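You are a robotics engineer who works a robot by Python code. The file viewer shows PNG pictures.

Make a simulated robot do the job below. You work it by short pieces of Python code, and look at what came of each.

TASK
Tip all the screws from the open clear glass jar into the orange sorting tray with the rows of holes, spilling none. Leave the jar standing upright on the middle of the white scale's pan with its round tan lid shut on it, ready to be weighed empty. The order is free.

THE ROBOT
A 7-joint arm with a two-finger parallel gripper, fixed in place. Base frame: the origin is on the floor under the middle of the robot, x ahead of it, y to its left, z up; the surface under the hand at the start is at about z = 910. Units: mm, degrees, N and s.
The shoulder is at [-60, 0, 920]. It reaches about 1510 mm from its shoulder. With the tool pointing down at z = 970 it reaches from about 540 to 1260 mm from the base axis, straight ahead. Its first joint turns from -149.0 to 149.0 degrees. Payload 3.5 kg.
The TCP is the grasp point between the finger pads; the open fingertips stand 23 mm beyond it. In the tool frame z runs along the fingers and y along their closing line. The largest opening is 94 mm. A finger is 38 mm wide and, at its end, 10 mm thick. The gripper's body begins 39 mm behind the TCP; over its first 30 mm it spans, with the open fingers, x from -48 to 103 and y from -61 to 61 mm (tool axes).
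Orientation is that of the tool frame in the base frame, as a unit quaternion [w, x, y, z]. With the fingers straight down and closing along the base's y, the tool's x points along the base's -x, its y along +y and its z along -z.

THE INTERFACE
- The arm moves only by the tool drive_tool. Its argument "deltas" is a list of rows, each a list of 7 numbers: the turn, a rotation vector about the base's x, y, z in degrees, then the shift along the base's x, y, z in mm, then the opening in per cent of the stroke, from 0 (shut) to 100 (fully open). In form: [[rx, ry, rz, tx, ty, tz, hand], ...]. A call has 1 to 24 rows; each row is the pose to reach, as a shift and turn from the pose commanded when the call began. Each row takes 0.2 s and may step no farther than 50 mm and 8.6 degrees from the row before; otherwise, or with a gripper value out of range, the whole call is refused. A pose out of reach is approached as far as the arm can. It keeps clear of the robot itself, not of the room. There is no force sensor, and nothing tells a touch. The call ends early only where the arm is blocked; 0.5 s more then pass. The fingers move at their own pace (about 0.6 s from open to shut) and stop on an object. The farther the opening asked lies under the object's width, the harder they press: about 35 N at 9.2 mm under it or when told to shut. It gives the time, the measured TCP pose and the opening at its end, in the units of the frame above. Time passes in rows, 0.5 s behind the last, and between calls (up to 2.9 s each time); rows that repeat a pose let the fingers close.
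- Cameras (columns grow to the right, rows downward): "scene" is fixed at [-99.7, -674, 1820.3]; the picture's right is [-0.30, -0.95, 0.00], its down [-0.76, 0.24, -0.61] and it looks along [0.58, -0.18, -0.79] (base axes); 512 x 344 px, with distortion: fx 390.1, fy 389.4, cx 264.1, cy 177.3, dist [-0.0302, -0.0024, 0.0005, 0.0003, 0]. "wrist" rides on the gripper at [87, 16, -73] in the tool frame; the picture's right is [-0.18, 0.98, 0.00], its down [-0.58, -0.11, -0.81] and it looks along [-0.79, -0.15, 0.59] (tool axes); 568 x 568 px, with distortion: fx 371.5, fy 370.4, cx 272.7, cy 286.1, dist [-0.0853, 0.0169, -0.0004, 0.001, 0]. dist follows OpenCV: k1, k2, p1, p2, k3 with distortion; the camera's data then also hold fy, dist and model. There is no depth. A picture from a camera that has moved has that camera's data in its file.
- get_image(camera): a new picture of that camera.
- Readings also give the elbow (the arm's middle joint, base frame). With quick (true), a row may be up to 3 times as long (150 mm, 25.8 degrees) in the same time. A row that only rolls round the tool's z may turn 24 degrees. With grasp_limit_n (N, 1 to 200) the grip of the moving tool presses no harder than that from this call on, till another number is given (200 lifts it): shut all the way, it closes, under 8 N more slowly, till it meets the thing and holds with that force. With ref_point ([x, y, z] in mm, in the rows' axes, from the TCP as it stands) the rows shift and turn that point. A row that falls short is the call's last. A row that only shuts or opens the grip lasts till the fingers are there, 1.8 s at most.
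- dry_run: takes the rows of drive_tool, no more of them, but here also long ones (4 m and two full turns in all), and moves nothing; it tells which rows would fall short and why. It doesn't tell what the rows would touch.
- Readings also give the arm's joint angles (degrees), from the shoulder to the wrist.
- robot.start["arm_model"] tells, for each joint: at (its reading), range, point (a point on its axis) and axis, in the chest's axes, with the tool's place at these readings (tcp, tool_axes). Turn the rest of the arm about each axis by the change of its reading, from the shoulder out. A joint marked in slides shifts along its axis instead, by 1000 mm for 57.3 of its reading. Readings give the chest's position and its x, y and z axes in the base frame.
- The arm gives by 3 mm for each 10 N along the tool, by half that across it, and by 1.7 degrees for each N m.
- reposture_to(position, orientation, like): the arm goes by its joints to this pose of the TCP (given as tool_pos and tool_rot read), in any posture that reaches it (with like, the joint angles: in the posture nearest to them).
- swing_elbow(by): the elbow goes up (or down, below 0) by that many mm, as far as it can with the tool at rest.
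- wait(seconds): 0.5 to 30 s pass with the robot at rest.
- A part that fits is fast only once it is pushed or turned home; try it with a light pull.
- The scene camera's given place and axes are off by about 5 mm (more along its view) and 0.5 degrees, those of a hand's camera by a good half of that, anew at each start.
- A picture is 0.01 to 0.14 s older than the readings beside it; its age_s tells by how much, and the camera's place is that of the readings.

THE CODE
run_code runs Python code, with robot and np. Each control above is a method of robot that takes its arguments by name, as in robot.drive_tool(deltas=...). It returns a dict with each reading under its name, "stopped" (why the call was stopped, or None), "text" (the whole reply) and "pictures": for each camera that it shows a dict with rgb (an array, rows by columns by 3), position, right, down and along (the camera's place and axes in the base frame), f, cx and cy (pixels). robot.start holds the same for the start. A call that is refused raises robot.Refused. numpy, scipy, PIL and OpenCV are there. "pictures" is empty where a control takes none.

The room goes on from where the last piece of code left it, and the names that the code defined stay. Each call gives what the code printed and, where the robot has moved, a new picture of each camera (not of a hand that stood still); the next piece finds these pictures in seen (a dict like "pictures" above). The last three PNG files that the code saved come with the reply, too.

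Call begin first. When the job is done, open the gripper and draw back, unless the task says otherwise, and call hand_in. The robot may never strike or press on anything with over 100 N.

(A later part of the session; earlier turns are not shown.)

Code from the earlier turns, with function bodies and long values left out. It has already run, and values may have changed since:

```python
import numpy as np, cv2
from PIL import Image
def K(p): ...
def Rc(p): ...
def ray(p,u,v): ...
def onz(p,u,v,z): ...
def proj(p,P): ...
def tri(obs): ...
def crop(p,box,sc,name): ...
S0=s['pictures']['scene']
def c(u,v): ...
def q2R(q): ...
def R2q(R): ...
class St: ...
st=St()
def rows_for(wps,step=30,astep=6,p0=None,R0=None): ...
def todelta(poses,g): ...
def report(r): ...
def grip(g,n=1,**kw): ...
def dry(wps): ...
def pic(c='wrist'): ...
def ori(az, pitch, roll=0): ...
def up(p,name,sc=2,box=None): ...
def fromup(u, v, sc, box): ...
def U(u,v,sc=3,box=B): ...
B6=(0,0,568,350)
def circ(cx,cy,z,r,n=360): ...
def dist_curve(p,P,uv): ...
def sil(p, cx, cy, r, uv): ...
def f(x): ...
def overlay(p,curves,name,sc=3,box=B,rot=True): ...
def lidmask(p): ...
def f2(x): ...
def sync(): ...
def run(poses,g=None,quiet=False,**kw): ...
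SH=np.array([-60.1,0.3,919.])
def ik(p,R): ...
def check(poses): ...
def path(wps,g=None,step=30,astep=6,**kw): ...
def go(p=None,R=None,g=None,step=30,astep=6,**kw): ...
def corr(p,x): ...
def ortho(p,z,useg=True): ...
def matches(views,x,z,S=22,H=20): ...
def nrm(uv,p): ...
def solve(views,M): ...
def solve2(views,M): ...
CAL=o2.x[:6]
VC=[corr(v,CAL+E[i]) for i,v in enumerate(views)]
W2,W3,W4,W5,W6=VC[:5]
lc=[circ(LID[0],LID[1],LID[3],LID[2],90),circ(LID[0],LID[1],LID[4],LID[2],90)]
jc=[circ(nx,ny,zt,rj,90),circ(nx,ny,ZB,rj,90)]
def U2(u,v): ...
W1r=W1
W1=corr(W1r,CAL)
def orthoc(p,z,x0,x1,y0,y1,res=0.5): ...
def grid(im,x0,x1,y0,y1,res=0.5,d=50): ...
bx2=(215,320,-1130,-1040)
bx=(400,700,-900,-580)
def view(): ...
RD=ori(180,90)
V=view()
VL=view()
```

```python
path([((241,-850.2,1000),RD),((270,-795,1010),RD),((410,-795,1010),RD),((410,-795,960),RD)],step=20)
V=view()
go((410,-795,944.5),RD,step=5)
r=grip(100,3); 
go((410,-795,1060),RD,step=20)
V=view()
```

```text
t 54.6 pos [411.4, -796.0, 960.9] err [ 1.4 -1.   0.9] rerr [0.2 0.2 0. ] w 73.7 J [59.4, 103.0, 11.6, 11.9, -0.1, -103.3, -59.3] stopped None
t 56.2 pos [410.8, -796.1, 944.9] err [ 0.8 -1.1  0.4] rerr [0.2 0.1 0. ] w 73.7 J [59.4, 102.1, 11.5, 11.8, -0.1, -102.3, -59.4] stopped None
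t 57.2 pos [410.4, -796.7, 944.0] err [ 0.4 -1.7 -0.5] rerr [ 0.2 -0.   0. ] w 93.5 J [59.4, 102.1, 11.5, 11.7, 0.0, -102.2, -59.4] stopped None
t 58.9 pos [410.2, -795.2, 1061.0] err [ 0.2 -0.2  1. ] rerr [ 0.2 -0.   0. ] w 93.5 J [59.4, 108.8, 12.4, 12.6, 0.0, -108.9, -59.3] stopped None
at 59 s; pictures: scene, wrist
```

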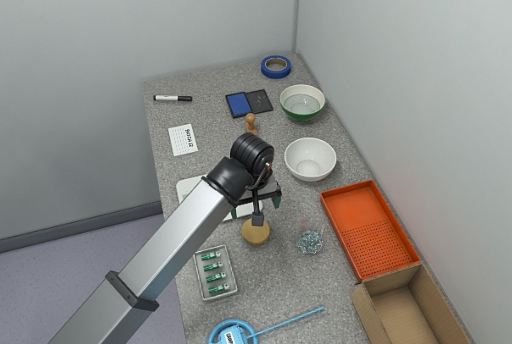

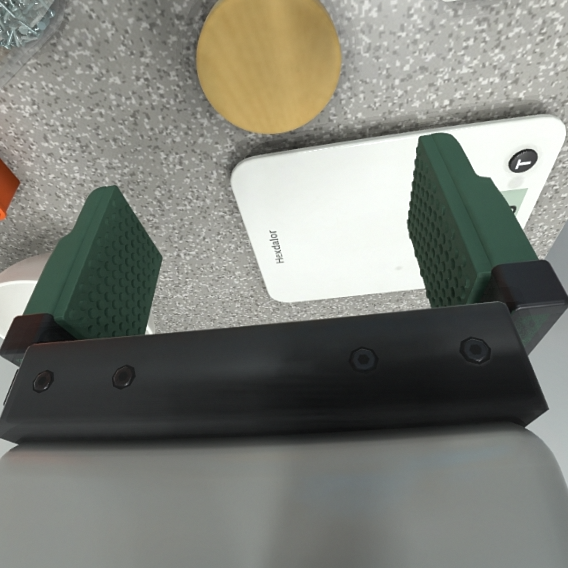

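```python
PHI=18; AZ=-45; SOFF=11; HT=51   # TCP height above jar base, axis SOFF beyond TCP
JC=np.array([340.5,-922.7]); ZB=911; HJ=84; RJ=37
def hv(az): return np.array([np.cos(np.radians(az)),np.sin(np.radians(az)),0])
Zv=np.array([0,0,1.])
RG=ori(AZ,PHI); PG=np.r_[JC,ZB+HT]-SOFF*hv(AZ)
def pour(lip,A,th):
    t=np.radians(th); a=np.sin(t)*hv(A)+np.cos(t)*Zv; f=np.cos(t)*hv(A)-np.sin(t)*Zv
    return np.array(lip,float)-(HJ-HT)*a-(RJ+SOFF)*f, ori(A,PHI+th)
lip0=np.r_[JC,ZB+HJ]+RJ*hv(AZ)
print(pour(lip0,AZ,0)[0],PG, ik(PG,RG))
aJ=RG.inv().apply(Zv); bJ=RG.inv().apply(np.r_[JC,ZB]-PG)  # jar axis & base in tool frame
def jarpts(p,R):
    u=np.array([0,1.,0]); v=np.cross(aJ,u); t=np.linspace(0,2*np.pi,36)
    P=np.vstack([bJ+h*aJ+RJ*(np.outer(np.cos(t),u)+np.outer(np.sin(t),v)) for h in np.linspace(0,HJ,8)])
    return p+R.apply(P)
def boxpts(x0,x1,y0,y1,z0,z1,n=5):
    return np.array(np.meshgrid(np.linspace(x0,x1,n),np.linspace(y0,y1,n),np.linspace(z0,z1,n))).reshape(3,-1).T
BODY=np.vstack([boxpts(-48,48,-61,61,-120,-39),boxpts(-19,19,-60,60,-39,23)]); CAM=boxpts(48,108,-5,37,-100,-50)
OBS=dict(box=(-100,185,-1135,-945,900,1030),wall=(-500,1500,-1400,-1184,0,2000),bench=(-500,1200,-1200,-590,800,911),
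 floor=(198,463,-1157,-997,900,920.5),rimN=(198,463,-1003,-997,900,947),rimF=(198,463,-1158,-1152,900,947),rimR=(197,203,-1157,-997,900,947),rimL=(457,464,-1157,-997,900,947),
 bowl=(485,635,-1090,-940,900,980),lid=(372,448,-834,-758,900,935),batt=(255,392,-720,-630,900,932),blue=(80,200,-750,-630,900,940),scale=(465,635,-838,-620,900,928))
def dbox(P,b):
    lo=np.array(b[0::2]);hi=np.array(b[1::2]); return np.linalg.norm(np.maximum(0,np.maximum(lo-P,P-hi)),axis=1).min()
def clear(p,R,jar=True):
    j,w=ik(p,R); parts=dict(body=(p+R.apply(BODY),0),cam=(p+R.apply(CAM),0),boom=(SH+np.outer(np.linspace(0.4,1,40),w-SH),48),wr=(np.array([w,w+50*R.as_matrix()[:,2]]),50))
    if jar: parts['jar']=(jarpts(p,R),0)
    out=[]
    for n,(P,r) in parts.items():
        d={k:dbox(P,b)-r for k,b in OBS.items()}; k=min(d,key=d.get); out.append(f'{n}:{k} {d[k]:.0f}')
    return f'p={p} J={j[3:]} '+', '.join(out)
print(clear(PG,RG))
A=15
keys=[(lip0+[0,0,70],AZ,0),((350,-1030,1045),-30,25),((325,-1065,1005),-5,50),((310,-1078,968),10,70),((305,-1082,950),A,85),((305,-1082,938),A,95),((305,-1082,933),A,105),((305,-1082,933),A,115),((300,-1082,938),A,125),((295,-1082,953),A,135),((295,-1082,975),A,145)]
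for k in keys: print(k[1:],clear(*pour(*k)))
pre=[((330,-830,1100),ori(-68,70,180)),((320,-830,1100),ori(-68,65,270)),((290,-860,1090),ori(-45,45,-20)),(PG-90*RG.as_matrix()[:,2]+[0,0,50],ori(AZ,30)),(PG-80*RG.as_matrix()[:,2]+[0,0,5],RG)]
for p,R in rows_for(pre,60,20): print(clear(p,R,False))
print(check(rows_for(pre)))
```

```text
[ 332.7 -914.9  962. ] [ 332.7 -914.9  962. ] (array([ 70.9,  96.5, 851.7,  45.8, -35.4, 131.5]), array([ 217.1, -799.3, 1015.2]))
p=[ 332.7 -914.9  962. ] J=[ 45.8 -35.4 131.5] body:bench 17, cam:box 89, boom:blue 7, wr:bench 39, jar:bench 0
(-45, 0) p=[ 332.7 -914.9 1032. ] J=[ 41.6 -38.7 136.8] body:box 65, cam:box 117, boom:blue 60, wr:box 86, jar:rimN 51
(-30, 25) p=[  300.2 -1001.3  1035.4] J=[ 33.4 -69.9 132.9] body:box 22, cam:box 119, boom:box 73, wr:box 46, jar:rimN 22
(-5, 50) p=[  269.1 -1060.1  1020.6] J=[ 20.8 -95.6 112.6] body:box 22, cam:wall 80, boom:box 72, wr:box 61, jar:box 28
(10, 70) p=[  263.3 -1086.2  1001.8] J=[   2.  -102.4   96.7] body:box 21, cam:wall 69, boom:wall 49, wr:wall 47, jar:floor 19
(15, 85) p=[  269.2 -1091.6   994.9] J=[ -13.3 -102.6   90.9] body:rimF 22, cam:wall 72, boom:wall 54, wr:wall 50, jar:rimR 15
(15, 95) p=[  277.3 -1089.4   988.7] J=[ -23.5 -102.5   90.7] body:rimF 15, cam:rimN 68, boom:blue 63, wr:wall 57, jar:rimR 17
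(15, 105) p=[  286.2 -1087.    987.9] J=[ -33.6 -102.8   90.4] body:rimF 14, cam:floor 51, boom:blue 55, wr:wall 64, jar:floor 13
(15, 115) p=[  295.7 -1084.5   990.4] J=[ -43.8 -103.2   89.9] body:rimF 16, cam:floor 33, boom:blue 48, wr:wall 71, jar:floor 13
(15, 125) p=[  300.5 -1081.9   996.2] J=[ -53.9 -103.5   89. ] body:rimF 23, cam:floor 20, boom:blue 43, wr:bowl 77, jar:floor 18
(15, 135) p=[  305.2 -1079.3  1010.3] J=[ -64.1 -103.8   87.6] body:rimF 38, cam:rimL 15, boom:batt 41, wr:bowl 63, jar:floor 33
(15, 145) p=[  314.7 -1076.7  1029.6] J=[ -74.4 -104.    85.9] body:wall 42, cam:rimL 13, boom:batt 36, wr:bowl 51, jar:floor 55
p=[ 390.  -803.8 1070. ] J=[   1.7 -104.6  -43.7] body:lid 109, cam:batt 178, boom:blue 173, wr:lid 206
p=[ 370.  -812.5 1080. ] J=[   2.1 -100.1  -28.2] body:lid 116, cam:batt 176, boom:blue 177, wr:lid 215
p=[ 350.  -821.2 1090. ] J=[  1.1 -95.7 -12.6] body:lid 125, cam:batt 176, boom:blue 182, wr:lid 225
p=[ 330. -830. 1100.] J=[ -1.2 -91.8   3.1] body:box 132, cam:batt 178, boom:blue 187, wr:box 223
p=[ 328. -830. 1100.] J=[ -0.5 -90.9  20.9] body:box 131, cam:batt 178, boom:blue 187, wr:box 221
p=[ 326. -830. 1100.] J=[ -0.1 -89.8  38.7] body:box 137, cam:batt 182, boom:blue 187, wr:box 220
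p=[ 324. -830. 1100.] J=[ -0.1 -88.7  56.6] body:lid 143, cam:batt 189, boom:blue 187, wr:box 219
p=[ 322. -830. 1100.] J=[ -0.5 -87.7  74.6] body:lid 137, cam:lid 197, boom:blue 187, wr:box 219
p=[ 320. -830. 1100.] J=[ -1.2 -86.9  92.6] body:lid 129, cam:lid 208, boom:blue 187, wr:box 219
p=[ 310.  -840.  1096.7] J=[  6.9 -82.4 106.5] body:lid 127, cam:lid 217, boom:blue 179, wr:box 198
p=[ 300.  -850.  1093.3] J=[ 13.9 -76.3 120.1] body:box 115, cam:box 206, boom:blue 168, wr:box 178
p=[ 290. -860. 1090.] J=[ 19.5 -68.9 133.6] body:box 91, cam:box 180, boom:blue 155, wr:box 161
p=[ 281.1 -857.2 1064.9] J=[ 25.3 -60.9 139.5] body:box 72, cam:box 148, boom:blue 129, wr:box 142
p=[ 272.2 -854.4 1039.8] J=[ 31.1 -52.4 144.8] body:box 66, cam:box 119, boom:blue 99, wr:blue 114
p=[ 278.9 -861.1  991.7] J=[ 45.8 -39.  131.9] body:blue 44, cam:box 95, boom:blue 36, wr:blue 44
would fall short: row 18, 19, 20, 21, 22, 23, 24 (row 18: joint 7 at its end (1 is at the shoulder); short by 3.0 mm and 66.0 degrees; another posture of the arm reaches the last pose)
False
at 59 s; pictures: scene, wrist
```

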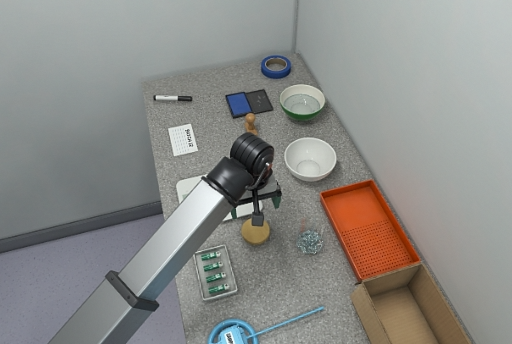

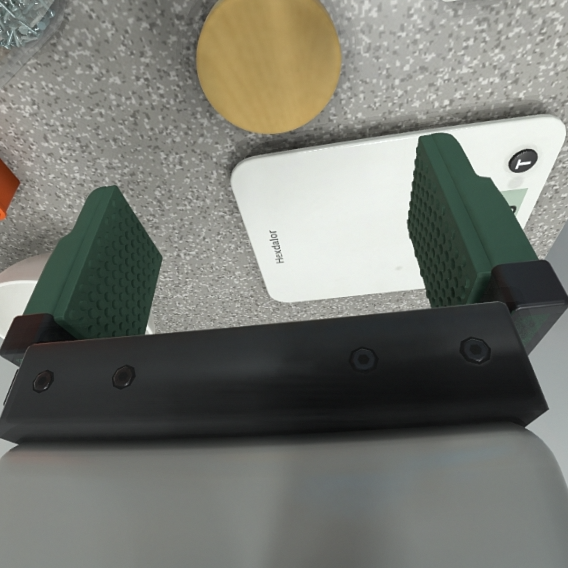

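```python
go(*pre[0]); go((300,-760,1060),ori(-68,65,270)); Vb=view(); go((260,-700,1050),ori(-68,65,270)); Vb2=view()
Image.fromarray(np.hstack([Vb['rgb'][:340],Vb2['rgb'][:340]])).resize((1704,510),Image.LANCZOS).save('a.png')
```

```text
t 62.1 pos [329.7, -830.8, 1099.9] err [-0.3 -0.8 -0.1] rerr [ 0.   0.1 -0.6] w 93.5 J [64.5, 111.8, 10.9, 11.1, -1.4, -91.9, 3.7] stopped None
t 65.6 pos [299.3, -762.7, 1060.3] err [-0.7 -2.7  0.3] rerr [ 0.3 -0.2  0. ] w 93.5 J [64.4, 111.2, 8.0, 8.3, -1.3, -86.3, 93.4] stopped None
t 67.2 pos [260.5, -699.9, 1050.4] err [0.5 0.1 0.4] rerr [ 0.3 -0.2 -0.3] w 93.5 J [65.1, 112.4, 6.0, 6.2, -1.1, -87.6, 93.0] stopped None
at 68 s; pictures: scene, wrist, a.png
```

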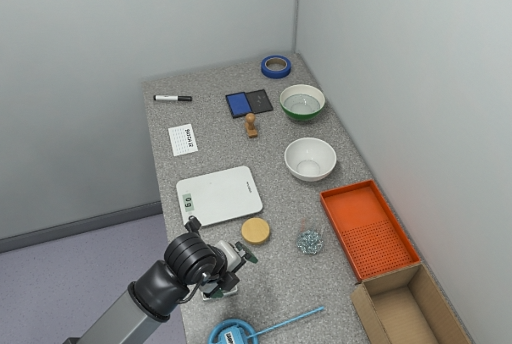

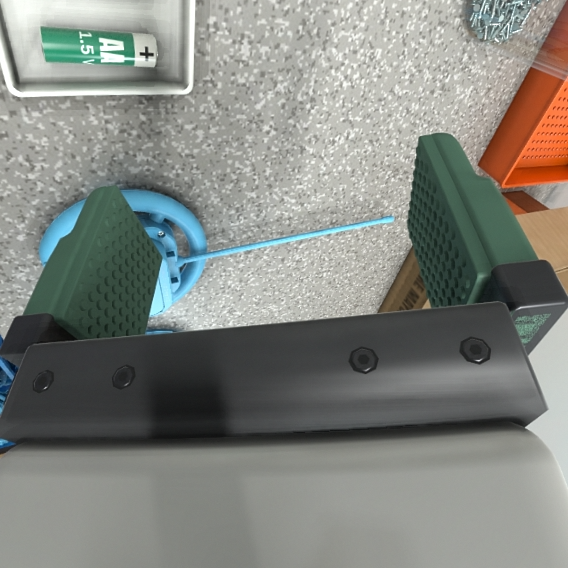

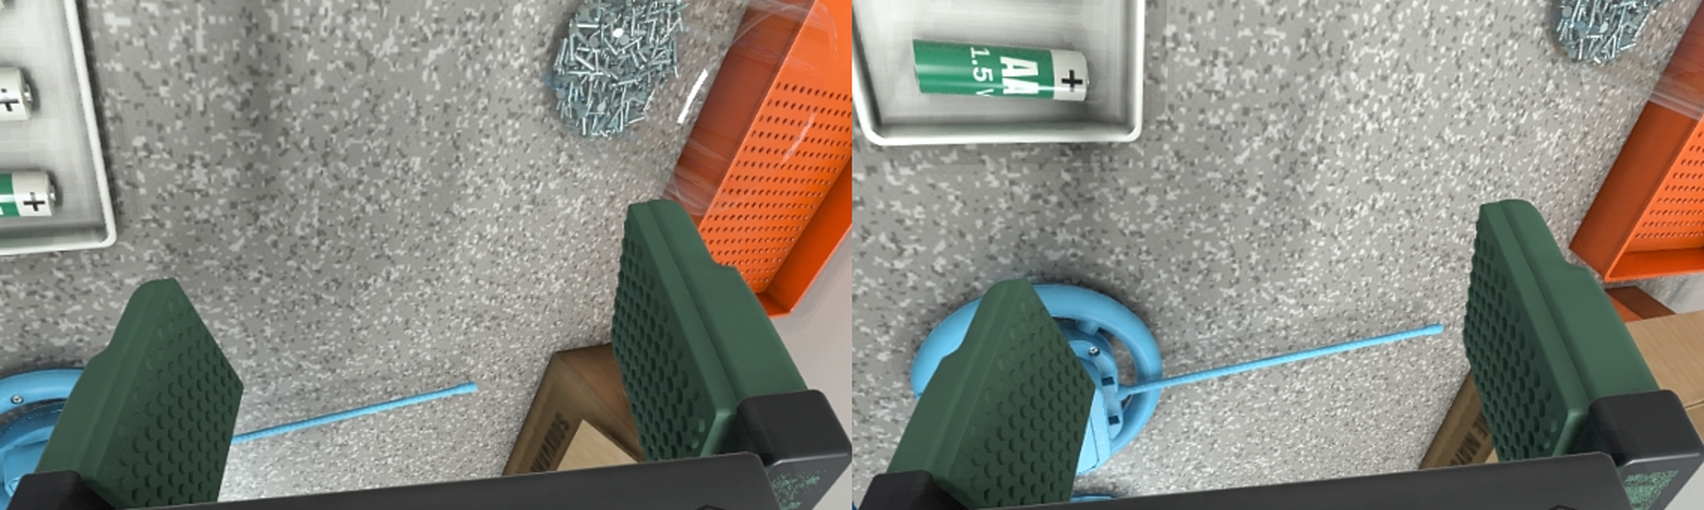

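```python
go((200,-650,1060),ori(-68,72,270)); Vb3=view(); go((270,-630,1030),ori(-68,75,270)); Vb4=view()
Image.fromarray(np.hstack([Vb3['rgb'][:340,100:450],Vb4['rgb'][:340,100:450]])).resize((1400,680),Image.LANCZOS).save('a.png')
print('tip',tri([(Vb,475/1.5,386/1.5),(Vb2,394,219),(VC[7],1486-1136,212),(VC[6],790-568,218)]))
```

```text
t 68.8 pos [199.1, -649.8, 1059.3] err [-0.9  0.2 -0.7] rerr [ 0.1 -0.3 -0.4] w 93.5 J [68.2, 115.3, 4.9, 5.1, 0.2, -97.2, 90.2] stopped None
t 70.4 pos [269.7, -631.0, 1029.1] err [-0.3 -1.  -0.9] rerr [ 0.1 -0.3 -0.3] w 93.5 J [62.0, 112.6, 5.1, 5.3, -1.5, -97.7, 96.0] stopped None
tip (array([ 169.2, -887.6,  936.2]), [array([ 0.5, -0.9]), array([-0.3,  0. ]), array([-0.3, -0.8]), array([-0.8,  1.4])])
at 71 s; pictures: scene, wrist, a.png
```

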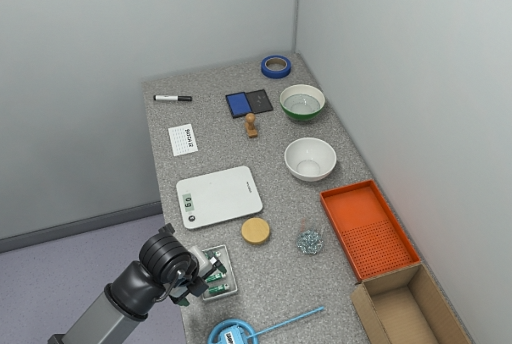

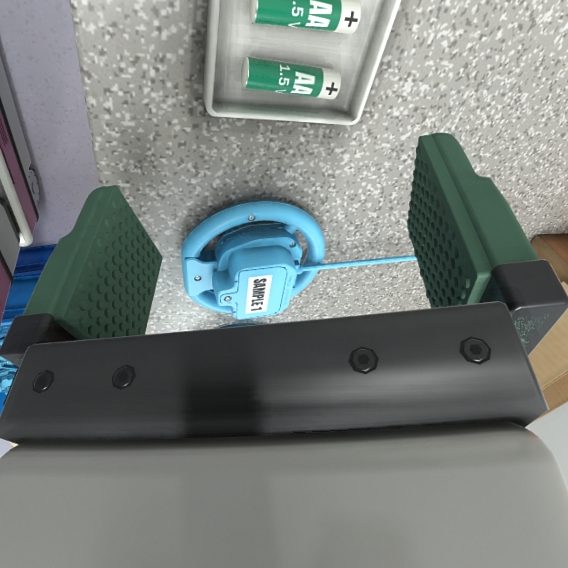

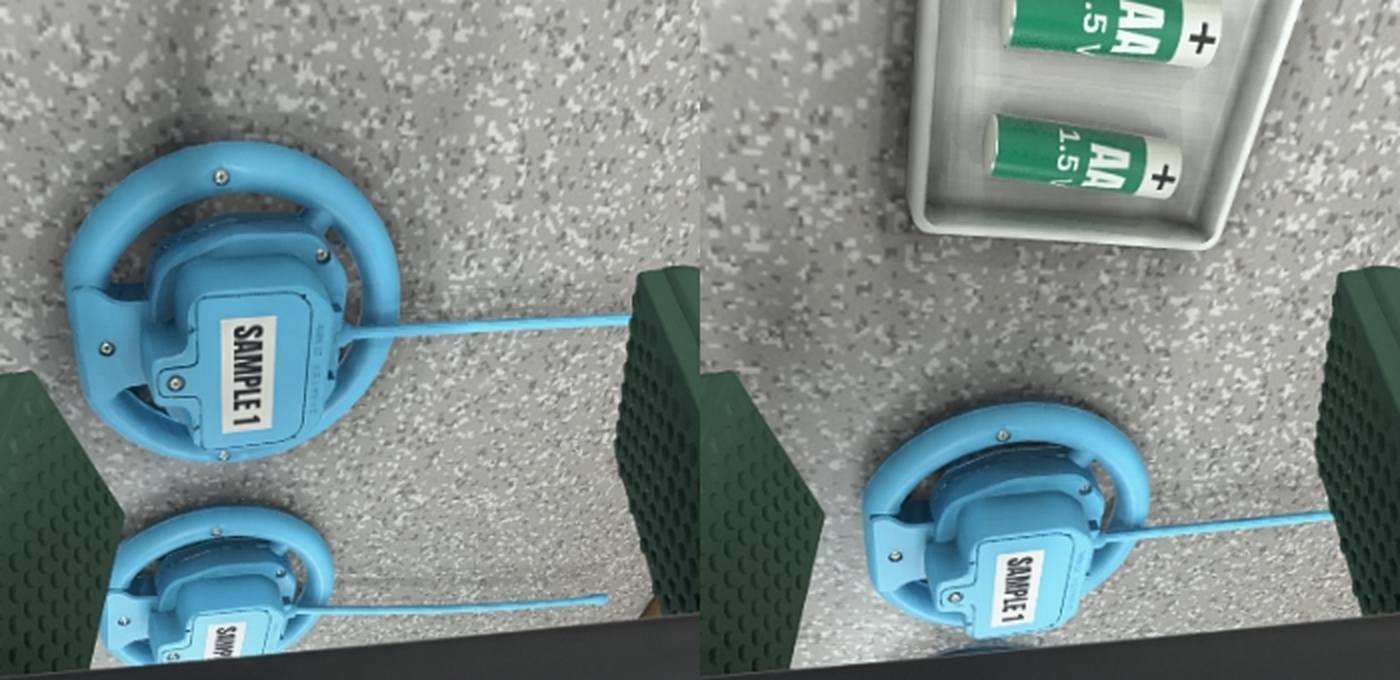

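```python
L=lambda u,v:(100+u/2-0.25,v/2-0.25); Rr=lambda u,v:(100+(u-700)/2-0.25,v/2-0.25)
for n,a,b in [('label1',(221,319),(1001,555)),('label2',(276,316),(1044,549)),('label3',(222,429),(995,625)),('ringscrew',(221,177),(1003,436)),('scr',(322,255),(1085,488))]:
    print(n,tri([(Vb3,*L(*a)),(Vb4,*Rr(*b))]))
print('batt',tri([(Vb2,192,93),(Vb4,358,124),(Vb,115/1.5,245/1.5)]))
print('boom width', np.linalg.norm(onz(S0,97,282,1290)-onz(S0,153,325,1290)))
```

```text
label1 (array([ 171.3, -655.8,  950.2]), [array([ 0.5, -0.1]), array([-0.4,  0.1])])
label2 (array([ 171.2, -671.5,  948.7]), [array([-0.3,  0.1]), array([ 0.3, -0. ])])
label3 (array([ 133.5, -658.3,  950.7]), [array([ 0.7, -0.2]), array([-0.6,  0.1])])
ringscrew (array([ 200.4, -658.4,  924.9]), [array([-0.2,  0.1]), array([ 0.2, -0. ])])
scr (array([ 181.3, -689.1,  930.6]), [array([-0.1,  0. ]), array([ 0.1, -0. ])])
batt (array([ 267. , -710.5,  926.7]), [array([-1.2,  0.3]), array([0.7, 1. ]), array([ 0.2, -1.3])])
boom width 108.84249164130462
at 71 s; pictures: none, as the robot has not moved
```

```python
OBS['blue']=(122,185,-692,-640,900,952); OBS['ring']=(100,210,-720,-605,900,927); OBS['ant']=(150,175,-892,-690,900,940)
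PHI=20; AZ=-56; SOFF=11; HT=54
RG=ori(AZ,PHI); PG=np.r_[JC,ZB+HT]-SOFF*hv(AZ)
aJ=RG.inv().apply(Zv); bJ=RG.inv().apply(np.r_[JC,ZB]-PG)
zG=RG.as_matrix()[:,2]
print(clear(PG,RG))
pre=[((300,-780,1090),ori(-68,65,270)),((300,-840,1090),ori(-45,45,-20)),(PG-80*zG+[0,0,40],ori(AZ+5,28)),(PG-80*zG+[0,0,5],RG)]
for p,R in rows_for(pre,60,20): print(clear(p,R,False))
path(pre[:2]); path(pre[2:],step=15,astep=4)
V=view(); overlay(V,[circ(*JC,995,RJ,120),circ(*JC,911,RJ,120)],'a.png',2,(0,0,568,350),False)
```

```text
p=[ 334.3 -913.6  965. ] J=[ 24.5 -29.9 154. ] body:lid 17, cam:box 105, boom:blue 5, wr:bench 46, jar:bench 0
p=[ 280. -680. 1050.] J=[ -1.5 -94.3  94.5] body:batt 77, cam:batt 164, boom:blue 194, wr:blue 179
p=[ 290. -730. 1070.] J=[ -1.4 -91.   93.6] body:batt 94, cam:batt 183, boom:blue 192, wr:blue 198
p=[ 300. -780. 1090.] J=[ -1.3 -87.6  92.8] body:batt 112, cam:lid 201, boom:blue 189, wr:batt 219
p=[ 300. -800. 1090.] J=[  6.7 -82.9 107. ] body:batt 114, cam:lid 212, boom:blue 179, wr:blue 213
p=[ 300. -820. 1090.] J=[ 13.4 -76.6 120.9] body:batt 122, cam:box 218, boom:blue 166, wr:box 197
p=[ 300. -840. 1090.] J=[ 18.7 -68.9 134.8] body:box 106, cam:box 194, boom:blue 153, wr:box 178
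p=[ 296.2 -845.6 1061.2] J=[ 22.2 -57.9 143.7] body:box 89, cam:box 159, boom:blue 120, wr:ant 151
p=[ 292.3 -851.3 1032.4] J=[ 24.4 -46.2 153. ] body:lid 74, cam:box 128, boom:blue 84, wr:ant 108
p=[ 292.3 -851.3  997.4] J=[ 24.5 -33.2 154.3] body:ant 42, cam:box 119, boom:blue 40, wr:blue 59
t 74.5 pos [299.7, -842.1, 1091.2] err [-0.3 -2.1  1.2] rerr [ 0.3 -0.   0.1] w 93.5 J [70.0, 110.1, 8.9, 9.1, 18.7, -69.1, 134.8] stopped None
t 77.1 pos [292.3, -851.6, 997.1] err [-0.  -0.3 -0.3] rerr [ 0.2 -0.3  0. ] w 93.5 J [69.9, 100.2, 6.7, 6.8, 24.8, -33.2, 154.3] stopped None
at 78 s; pictures: scene, wrist, a.png
```

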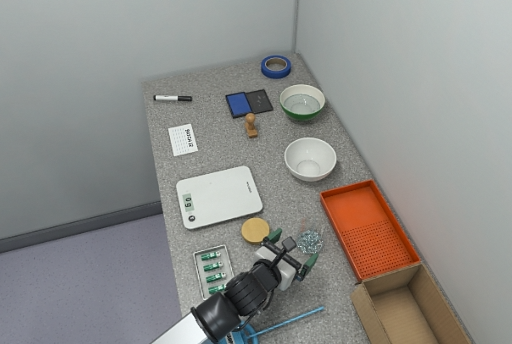

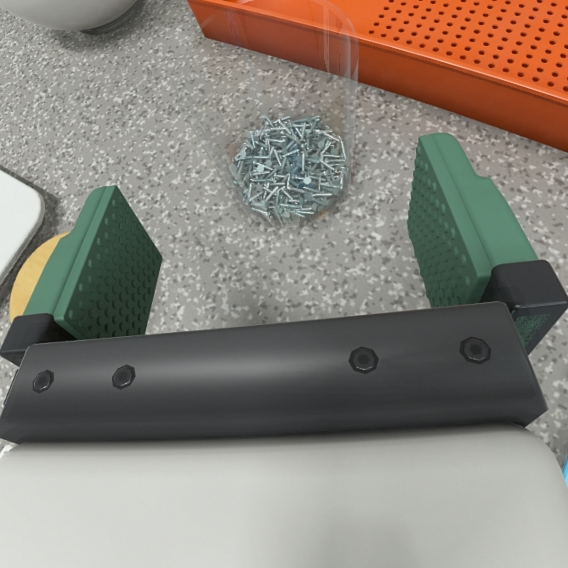

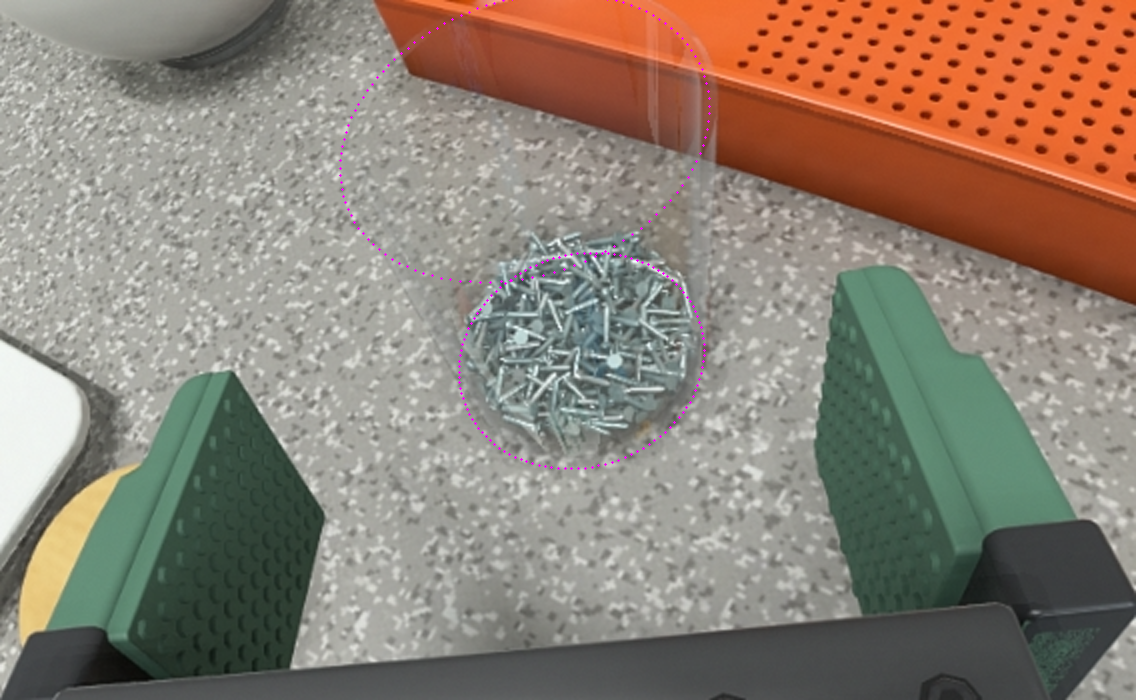

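```python
PG=PG+0.7*RG.as_matrix()[:,1]
go(PG-35*zG,RG,step=10); V=view(); overlay(V,[circ(*JC,995,RJ,120),circ(*JC,911,RJ,120)],'a.png',2,(0,0,568,350),False)
go(PG,RG,step=6); V=view(); overlay(V,[circ(*JC,995,RJ,120),circ(*JC,911,RJ,120)],'b.png',2,(0,0,568,350),False)
```

```text
t 79.1 pos [315.5, -887.5, 976.5] err [ 0.1 -0.8 -0.5] rerr [ 0.3 -0.3  0.1] w 93.5 J [69.3, 98.3, 7.7, 7.9, 25.0, -31.2, 154.0] stopped None
t 81.1 pos [333.9, -915.2, 964.7] err [ 0.1 -1.2 -0.3] rerr [ 0.3 -0.3  0.1] w 93.5 J [68.7, 97.2, 8.6, 8.8, 24.9, -30.0, 154.0] stopped None
at 82 s; pictures: scene, wrist, a.png, b.png
```

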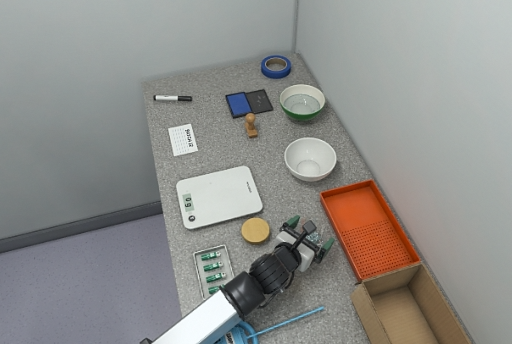

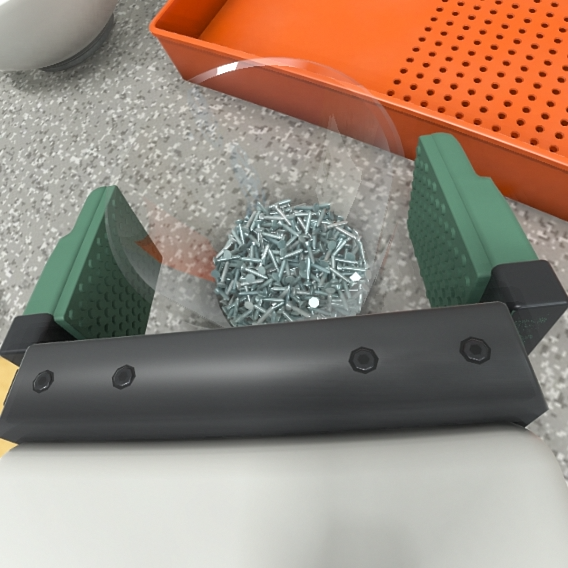

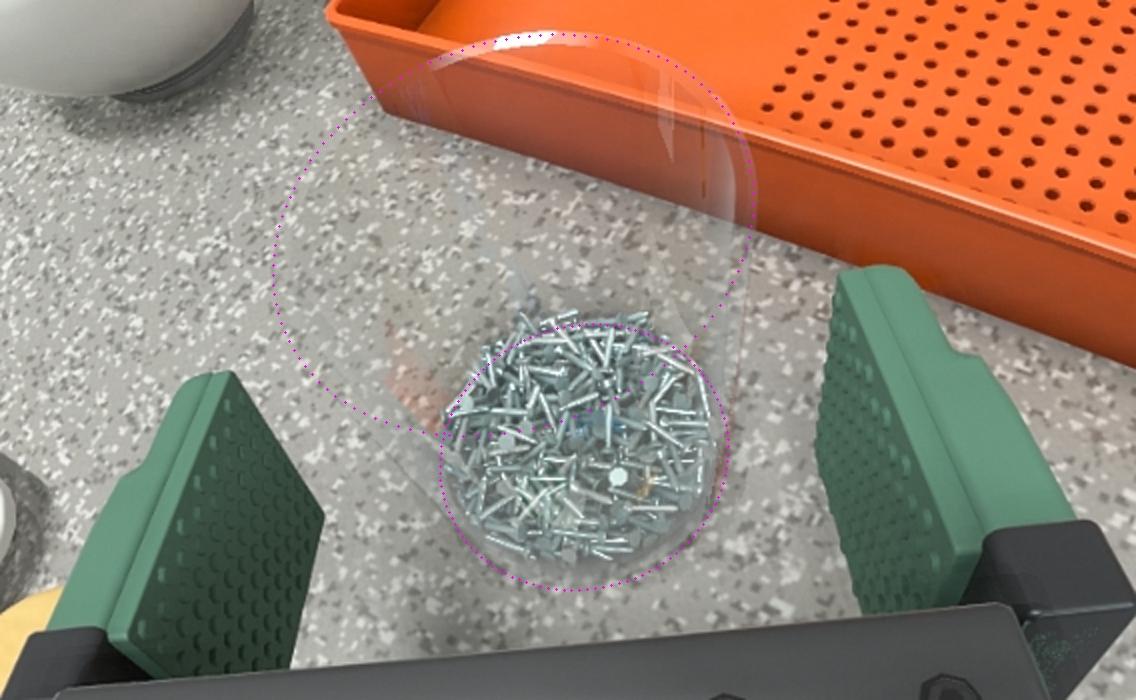

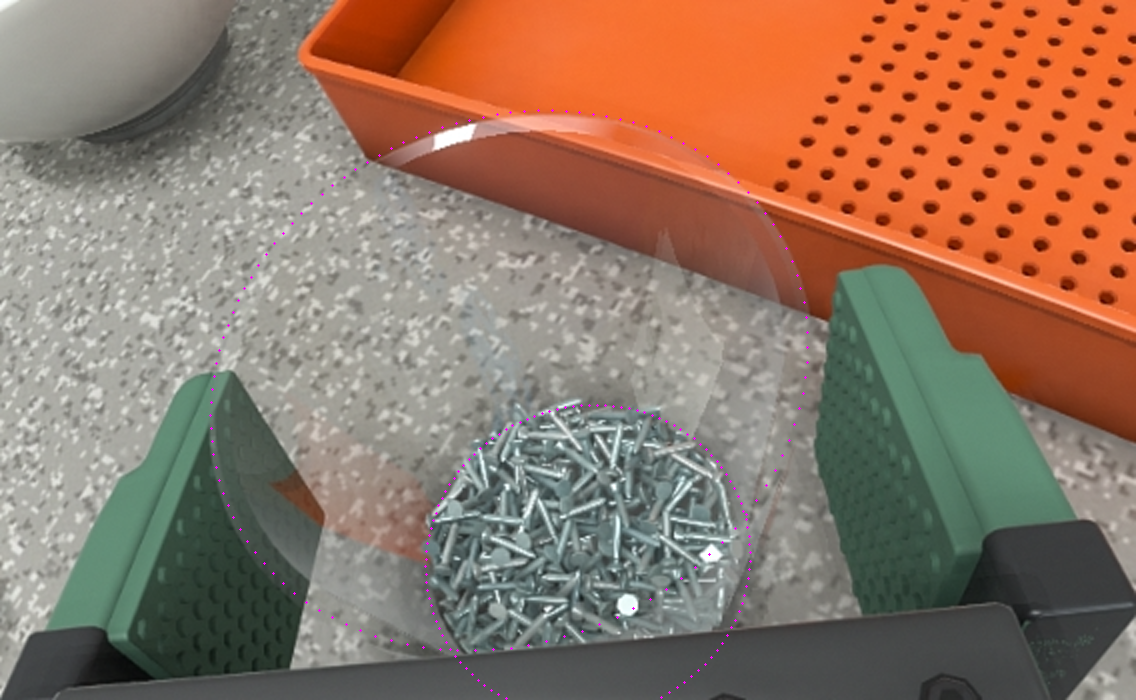

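```python
r=grip(0,1,grasp_limit_n=40); r=grip(0,4)
VG=view(); print(VG['tp'],VG['w']); PGm,RGm=VG['tp'],VG['tR']
go(PG+[0,0,20],RG,step=5); go(PG+[0,0,70],RG,step=12)
V=view()
def jarcurves(V): 
    u=np.array([0,1.,0]); v=np.cross(aJ,u); t=np.linspace(0,2*np.pi,120)
    return [V['tp']+V['tR'].apply(bJ+h*aJ+RJ*(np.outer(np.cos(t),u)+np.outer(np.sin(t),v))) for h in (0,HJ)]
overlay(V,jarcurves(V),'a.png',2,(0,0,568,350),False)
```

```text
t 82.7 pos [334.1, -915.7, 964.9] err [ 0.3 -1.7 -0.1] rerr [ 0.1 -0.2  0.1] w 74.1 J [68.7, 97.2, 8.6, 8.8, 24.8, -29.9, 153.9] stopped None
t 83.6 pos [334.1, -915.7, 964.9] err [ 0.3 -1.7 -0.1] rerr [ 0.1 -0.2  0.1] w 74.1 J [68.7, 97.2, 8.6, 8.8, 24.8, -29.9, 153.9] stopped None
[ 334.1 -915.7  964.9] 74.1
t 85.2 pos [333.2, -915.0, 985.9] err [-0.6 -1.   0.9] rerr [ 0.1 -0.3 -0.1] w 74.1 J [68.7, 98.6, 8.7, 8.9, 23.9, -31.2, 155.0] stopped None
t 86.8 pos [333.6, -915.7, 1035.0] err [-0.2 -1.7  0. ] rerr [ 0.  -0.3  0. ] w 74.1 J [68.7, 101.9, 8.9, 9.1, 21.9, -34.2, 157.4] stopped None
at 87 s; pictures: scene, wrist, a.png
```

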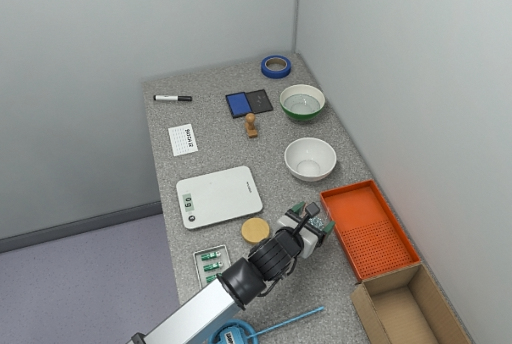

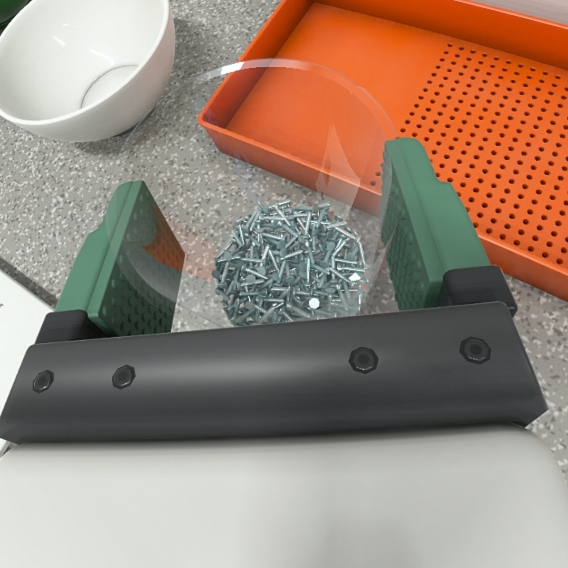

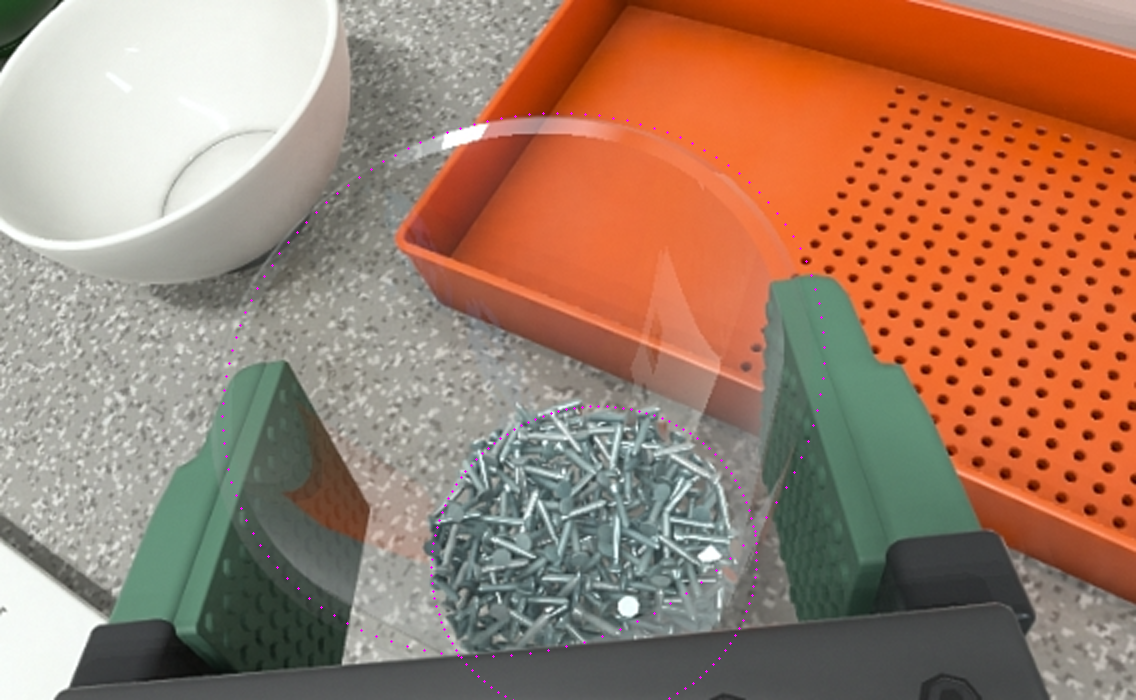

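```python
def ppath(k0,keys,ds=12,da=3):
    out=[]
    for k in keys:
        l0,l1=np.array(k0[0],float),np.array(k[0],float)
        n=int(max(1,np.ceil(np.linalg.norm(l1-l0)/ds),np.ceil(np.hypot(k[1]-k0[1],k[2]-k0[2])/da)))
        for i in range(1,n+1):
            t=i/n; out.append(pour(l0+(l1-l0)*t,k0[1]+(k[1]-k0[1])*t,k0[2]+(k[2]-k0[2])*t))
        k0=k
    return out
lipn=st.p+(HJ-HT)*Zv+(RJ+SOFF)*hv(AZ); k0=(lipn,AZ,0)
A=12
keys=[((372,-1030,1050),-35,22),((352,-1065,1012),-8,45),((335,-1075,980),A,65),((325,-1077,960),A,80),((315,-1078,943),A,90),((310,-1078,935),A,100),((310,-1078,932),A,110),((306,-1078,934),A,120),((296,-1078,950),A,132),((290,-1078,972),A,145)]
allp=ppath(k0,keys)
for p,R in allp[::4]: print(clear(p,R))
print(check(allp))
```

```text
p=[ 332.9 -921.  1035.3] J=[ 23.7 -37.2 154.9] body:rimN 69, cam:box 124, boom:blue 62, wr:box 100, jar:rimN 46
p=[ 329.6 -950.4 1037. ] J=[ 28.7 -49.1 147.3] body:box 42, cam:box 124, boom:blue 71, wr:box 72, jar:rimN 31
p=[ 327.1 -981.7 1039. ] J=[ 30.2 -60.4 141.6] body:box 38, cam:box 134, boom:blue 76, wr:box 60, jar:rimN 26
p=[  320.2 -1007.3  1037.6] J=[ 30.3 -71.2 135.4] body:box 41, cam:wall 123, boom:blue 79, wr:box 63, jar:rimN 22
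p=[  309.4 -1026.8  1032.5] J=[ 28.8 -81.  128.2] body:box 40, cam:wall 102, boom:box 78, wr:box 65, jar:rimN 19
p=[  300.8 -1047.1  1027.3] J=[ 25.3 -89.4 120.6] body:box 43, cam:wall 86, boom:box 75, wr:box 69, jar:rimN 22
p=[  294.6 -1063.2  1022.1] J=[ 19.9 -95.8 112.8] body:rimN 47, cam:wall 78, boom:box 73, wr:wall 74, jar:floor 30
p=[  290.6 -1074.6  1016.7] J=[  12.9 -100.3  104.8] body:wall 43, cam:wall 74, boom:wall 59, wr:wall 57, jar:floor 27
p=[  288.6 -1084.9  1010.8] J=[   5.1 -102.5   96.2] body:wall 27, cam:wall 71, boom:wall 48, wr:wall 46, jar:floor 24
p=[  287.8 -1084.9  1004. ] J=[  -7.1 -103.4   95.2] body:wall 30, cam:wall 74, boom:wall 55, wr:wall 52, jar:floor 25
p=[  286.1 -1084.4   993.9] J=[ -17.8 -103.7   94.3] body:rimF 22, cam:wall 76, boom:blue 59, wr:wall 57, jar:floor 23
p=[  288.3 -1082.9   988.5] J=[ -28.  -104.2   93.6] body:rimF 17, cam:rimL 57, boom:blue 50, wr:wall 63, jar:floor 17
p=[  296.1 -1080.9   987.5] J=[ -38.1 -104.9   92.9] body:rimF 17, cam:rimL 40, boom:blue 44, wr:wall 68, jar:floor 12
p=[  302.7 -1078.9   989.9] J=[ -48.3 -105.6   91.8] body:rimF 19, cam:floor 24, boom:blue 41, wr:wall 74, jar:floor 13
p=[  305.2 -1076.6  1002.2] J=[ -60.  -106.3   89.9] body:rimF 31, cam:floor 15, boom:blue 42, wr:bowl 65, jar:floor 26
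p=[  309.3 -1074.4  1017.1] J=[ -71.1 -106.5   87.7] body:rimN 39, cam:rimL 12, boom:batt 34, wr:bowl 48, jar:floor 43
True
at 87 s; pictures: scene, wrist
```

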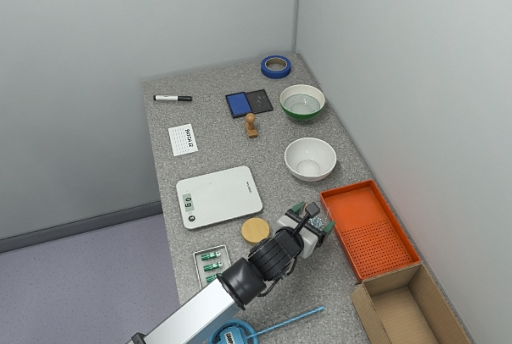

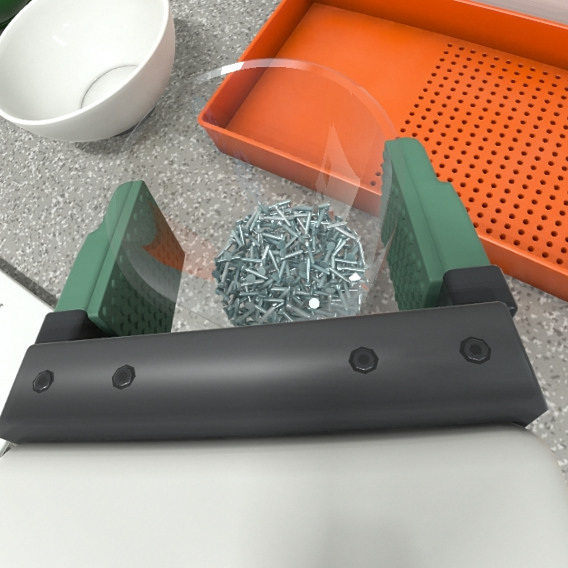

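```python
run(ppath(k0,keys[:3])); kc=keys[2]
V=view(); overlay(V,jarcurves(V),'a.png',2,(0,0,568,350),False)
```

```text
t 95.0 pos [289.1, -1085.7, 1011.6] err [ 0.5 -0.8  0.8] rerr [ 0.2 -0.  -0.3] w 74.3 J [72.9, 103.1, 17.9, 18.1, 5.1, -102.7, 96.5] stopped None
at 96 s; pictures: scene, wrist, a.png
```

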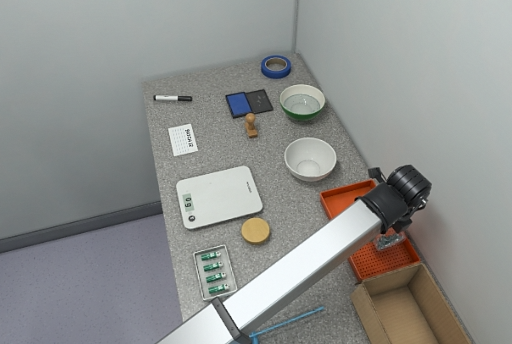

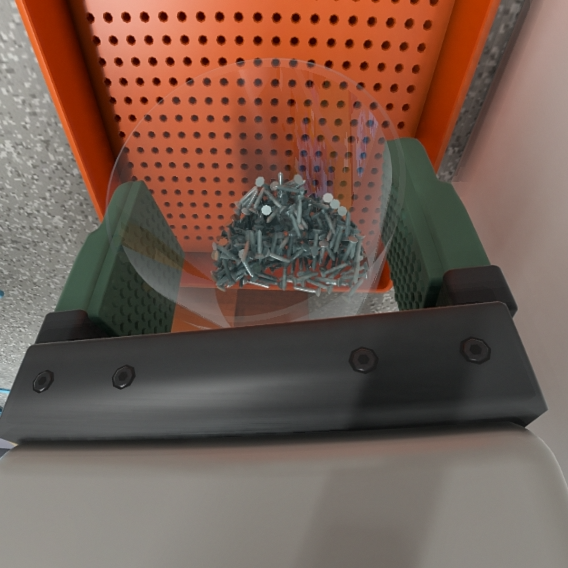

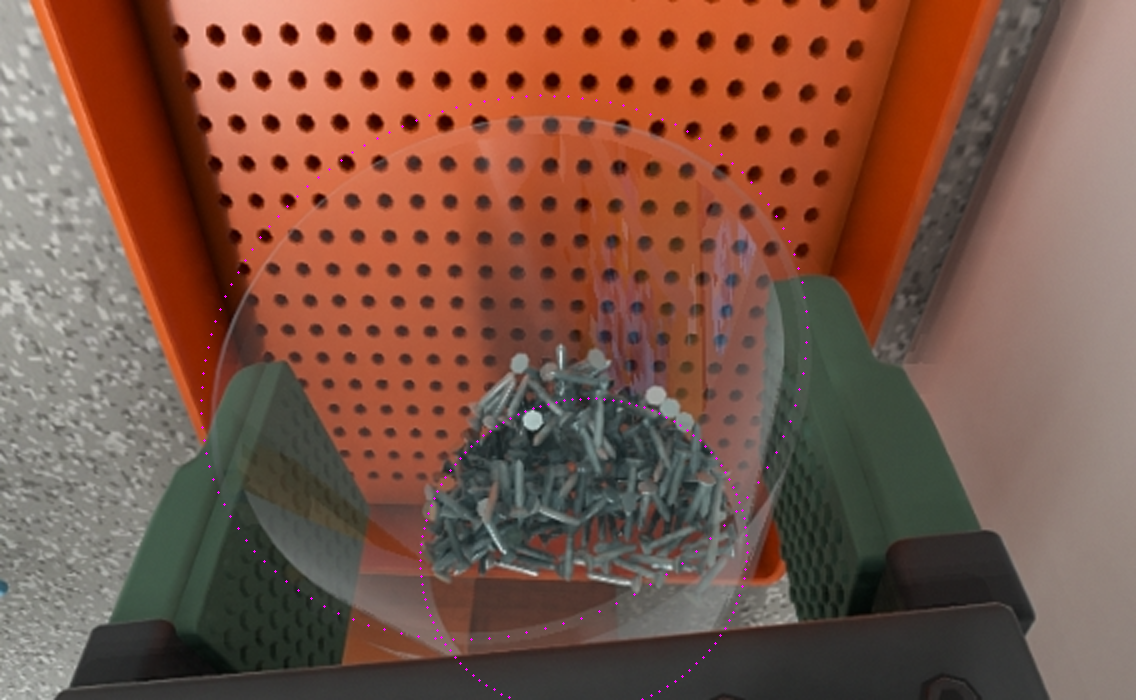

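```python
run(ppath(kc,keys[3:5],ds=6,da=2)); kc=keys[4]
V=view(); Image.fromarray(V['rgb']).save('a.png')
run(ppath(kc,keys[5:6],ds=3,da=1)); kc=keys[5]
V=view()
```

```text
t 98.6 pos [286.1, -1085.3, 991.5] err [ 0.4 -1.1  0.5] rerr [-0.1 -0.3 -0.2] w 74.6 J [69.4, 101.6, 17.9, 18.1, -20.2, -103.8, 94.5] stopped None
t 101.7 pos [289.5, -1084.2, 988.5] err [ 0.2 -1.8  1. ] rerr [ 0.2 -0.1 -0.3] w 74.0 J [67.8, 100.8, 18.0, 18.2, -30.5, -104.6, 93.5] stopped None
at 103 s; pictures: scene, wrist, a.png
```

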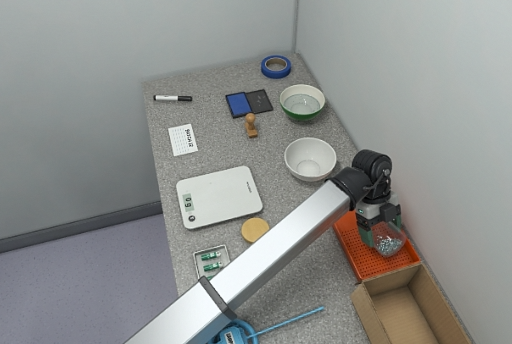

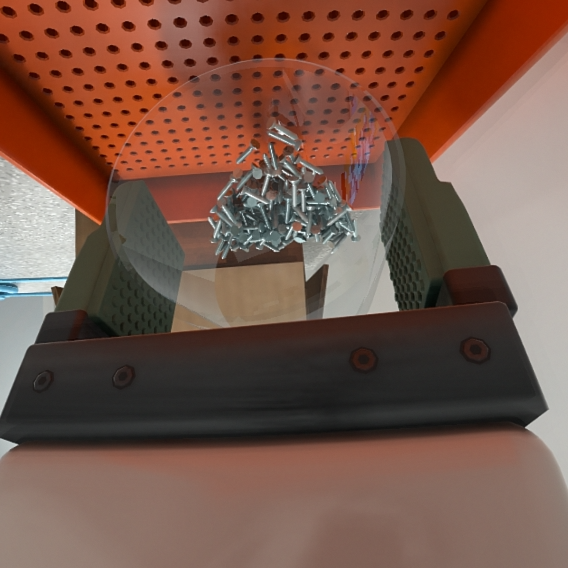

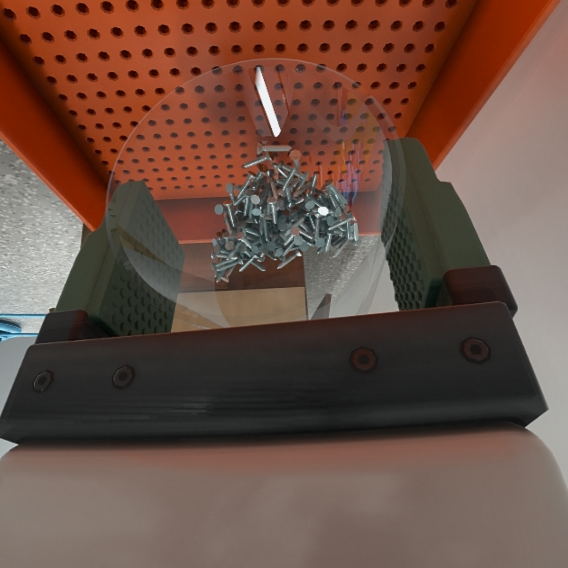

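```python
run(ppath(kc,keys[6:7],ds=3,da=0.6)); kc=keys[6]
robot.wait(seconds=1); V=view()
```

```text
t 106.4 pos [298.5, -1081.1, 987.0] err [ 0.  -0.7 -0.4] rerr [ 0.1 -0.3 -0.2] w 74.2 J [66.2, 99.9, 18.0, 18.2, -40.4, -105.2, 92.8] stopped None
at 108 s; pictures: scene, wrist
```

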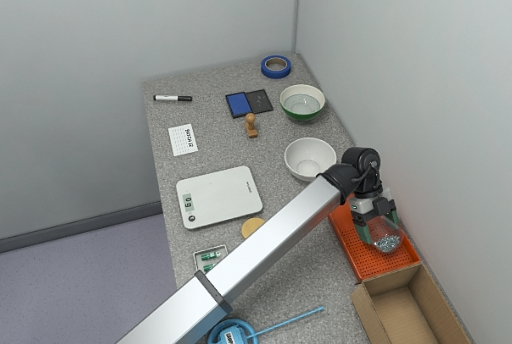

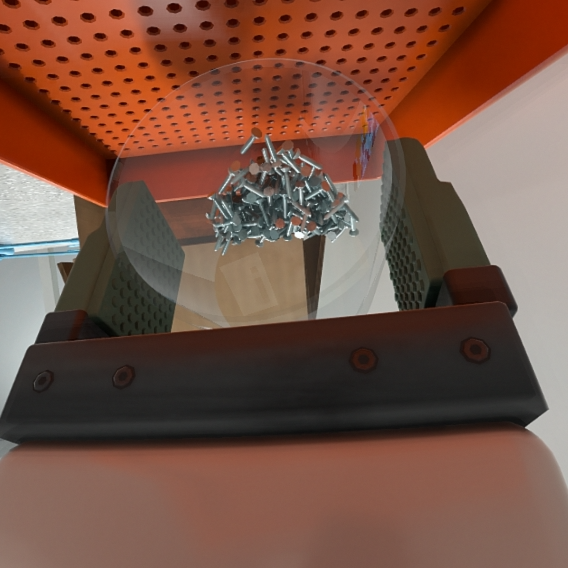

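```python
k=((308,-1078,932),A,115)
run(ppath(kc,[k],ds=3,da=0.5)); kc=k
V=view(); Image.fromarray(V['rgb']).save('a.png')
run(ppath(kc,keys[7:8],ds=3,da=0.5)); kc=keys[7]
robot.wait(seconds=1); V=view()
```

```text
t 110.7 pos [301.7, -1080.9, 988.3] err [ 0.5 -1.5  0.1] rerr [ 0.1 -0.2 -0.2] w 74.1 J [65.5, 99.4, 18.1, 18.3, -45.6, -105.6, 92.3] stopped None
t 113.4 pos [305.1, -1079.7, 991.4] err [ 1.  -1.3  0.8] rerr [ 0.  -0.1 -0.2] w 74.2 J [64.8, 99.0, 18.1, 18.3, -50.9, -106.0, 91.6] stopped None
at 115 s; pictures: scene, wrist, a.png
```

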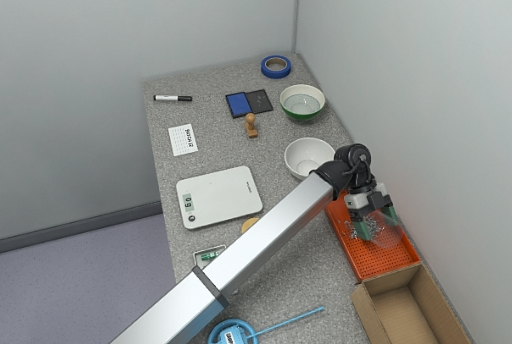

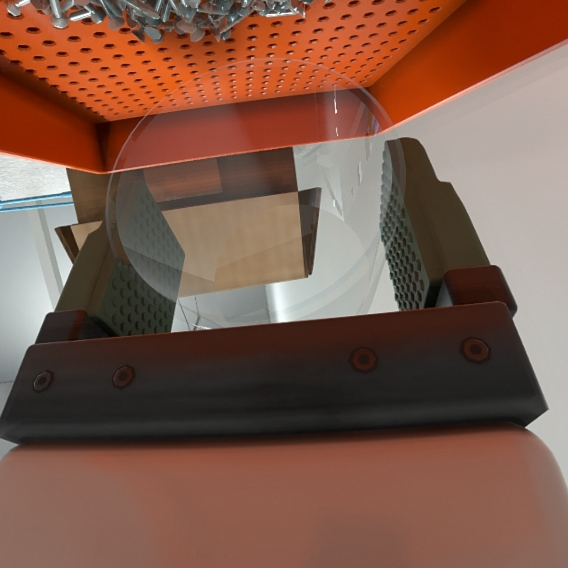

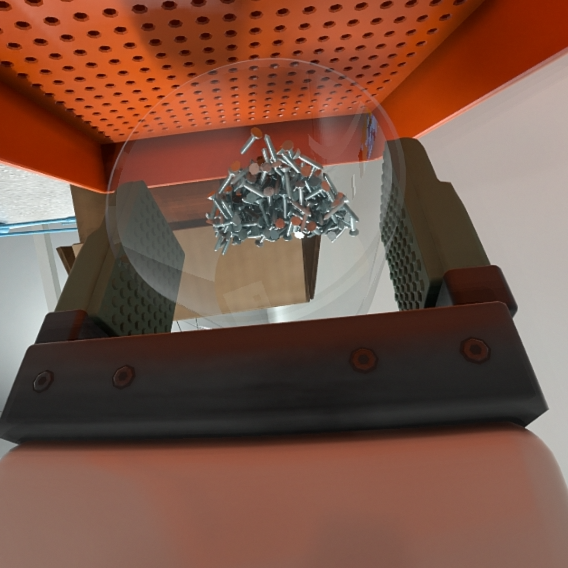

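```python
ks=[((304,-1078,950),A,122),((296,-1078,965),A,135)]
print(clear(*pour(*ks[1])))
run(ppath(kc,ks,ds=5,da=2)); kc=ks[-1]
robot.wait(seconds=1); V=view(); crop(V,(60,0,460,340),2,'a.png')
ks=[((320,-1075,985),A,110),((345,-1070,1020),A,70)]
ps=ppath(kc,ks,ds=10,da=4)
print(check(ps)); run(ps); kc=ks[-1]; V=view()
```

```text
p=[  308.4 -1075.4  1020.2] J=[ -66.3 -106.7   88.3] body:wall 44, cam:rimL 19, boom:batt 43, wr:bowl 64, jar:floor 45
t 117.7 pos [308.9, -1075.7, 1020.8] err [ 0.5 -0.3  0.6] rerr [-0.  -0.1 -0.3] w 74.1 J [63.4, 98.6, 18.2, 18.4, -66.3, -106.9, 88.3] stopped None
True
t 123.1 pos [301.9, -1080.3, 1056.5] err [ 0.5 -1.   1.7] rerr [-0.   0.  -0.2] w 74.1 J [71.4, 105.3, 18.2, 18.4, -0.1, -105.1, 96.7] stopped None
at 124 s; pictures: scene, wrist, a.png
```

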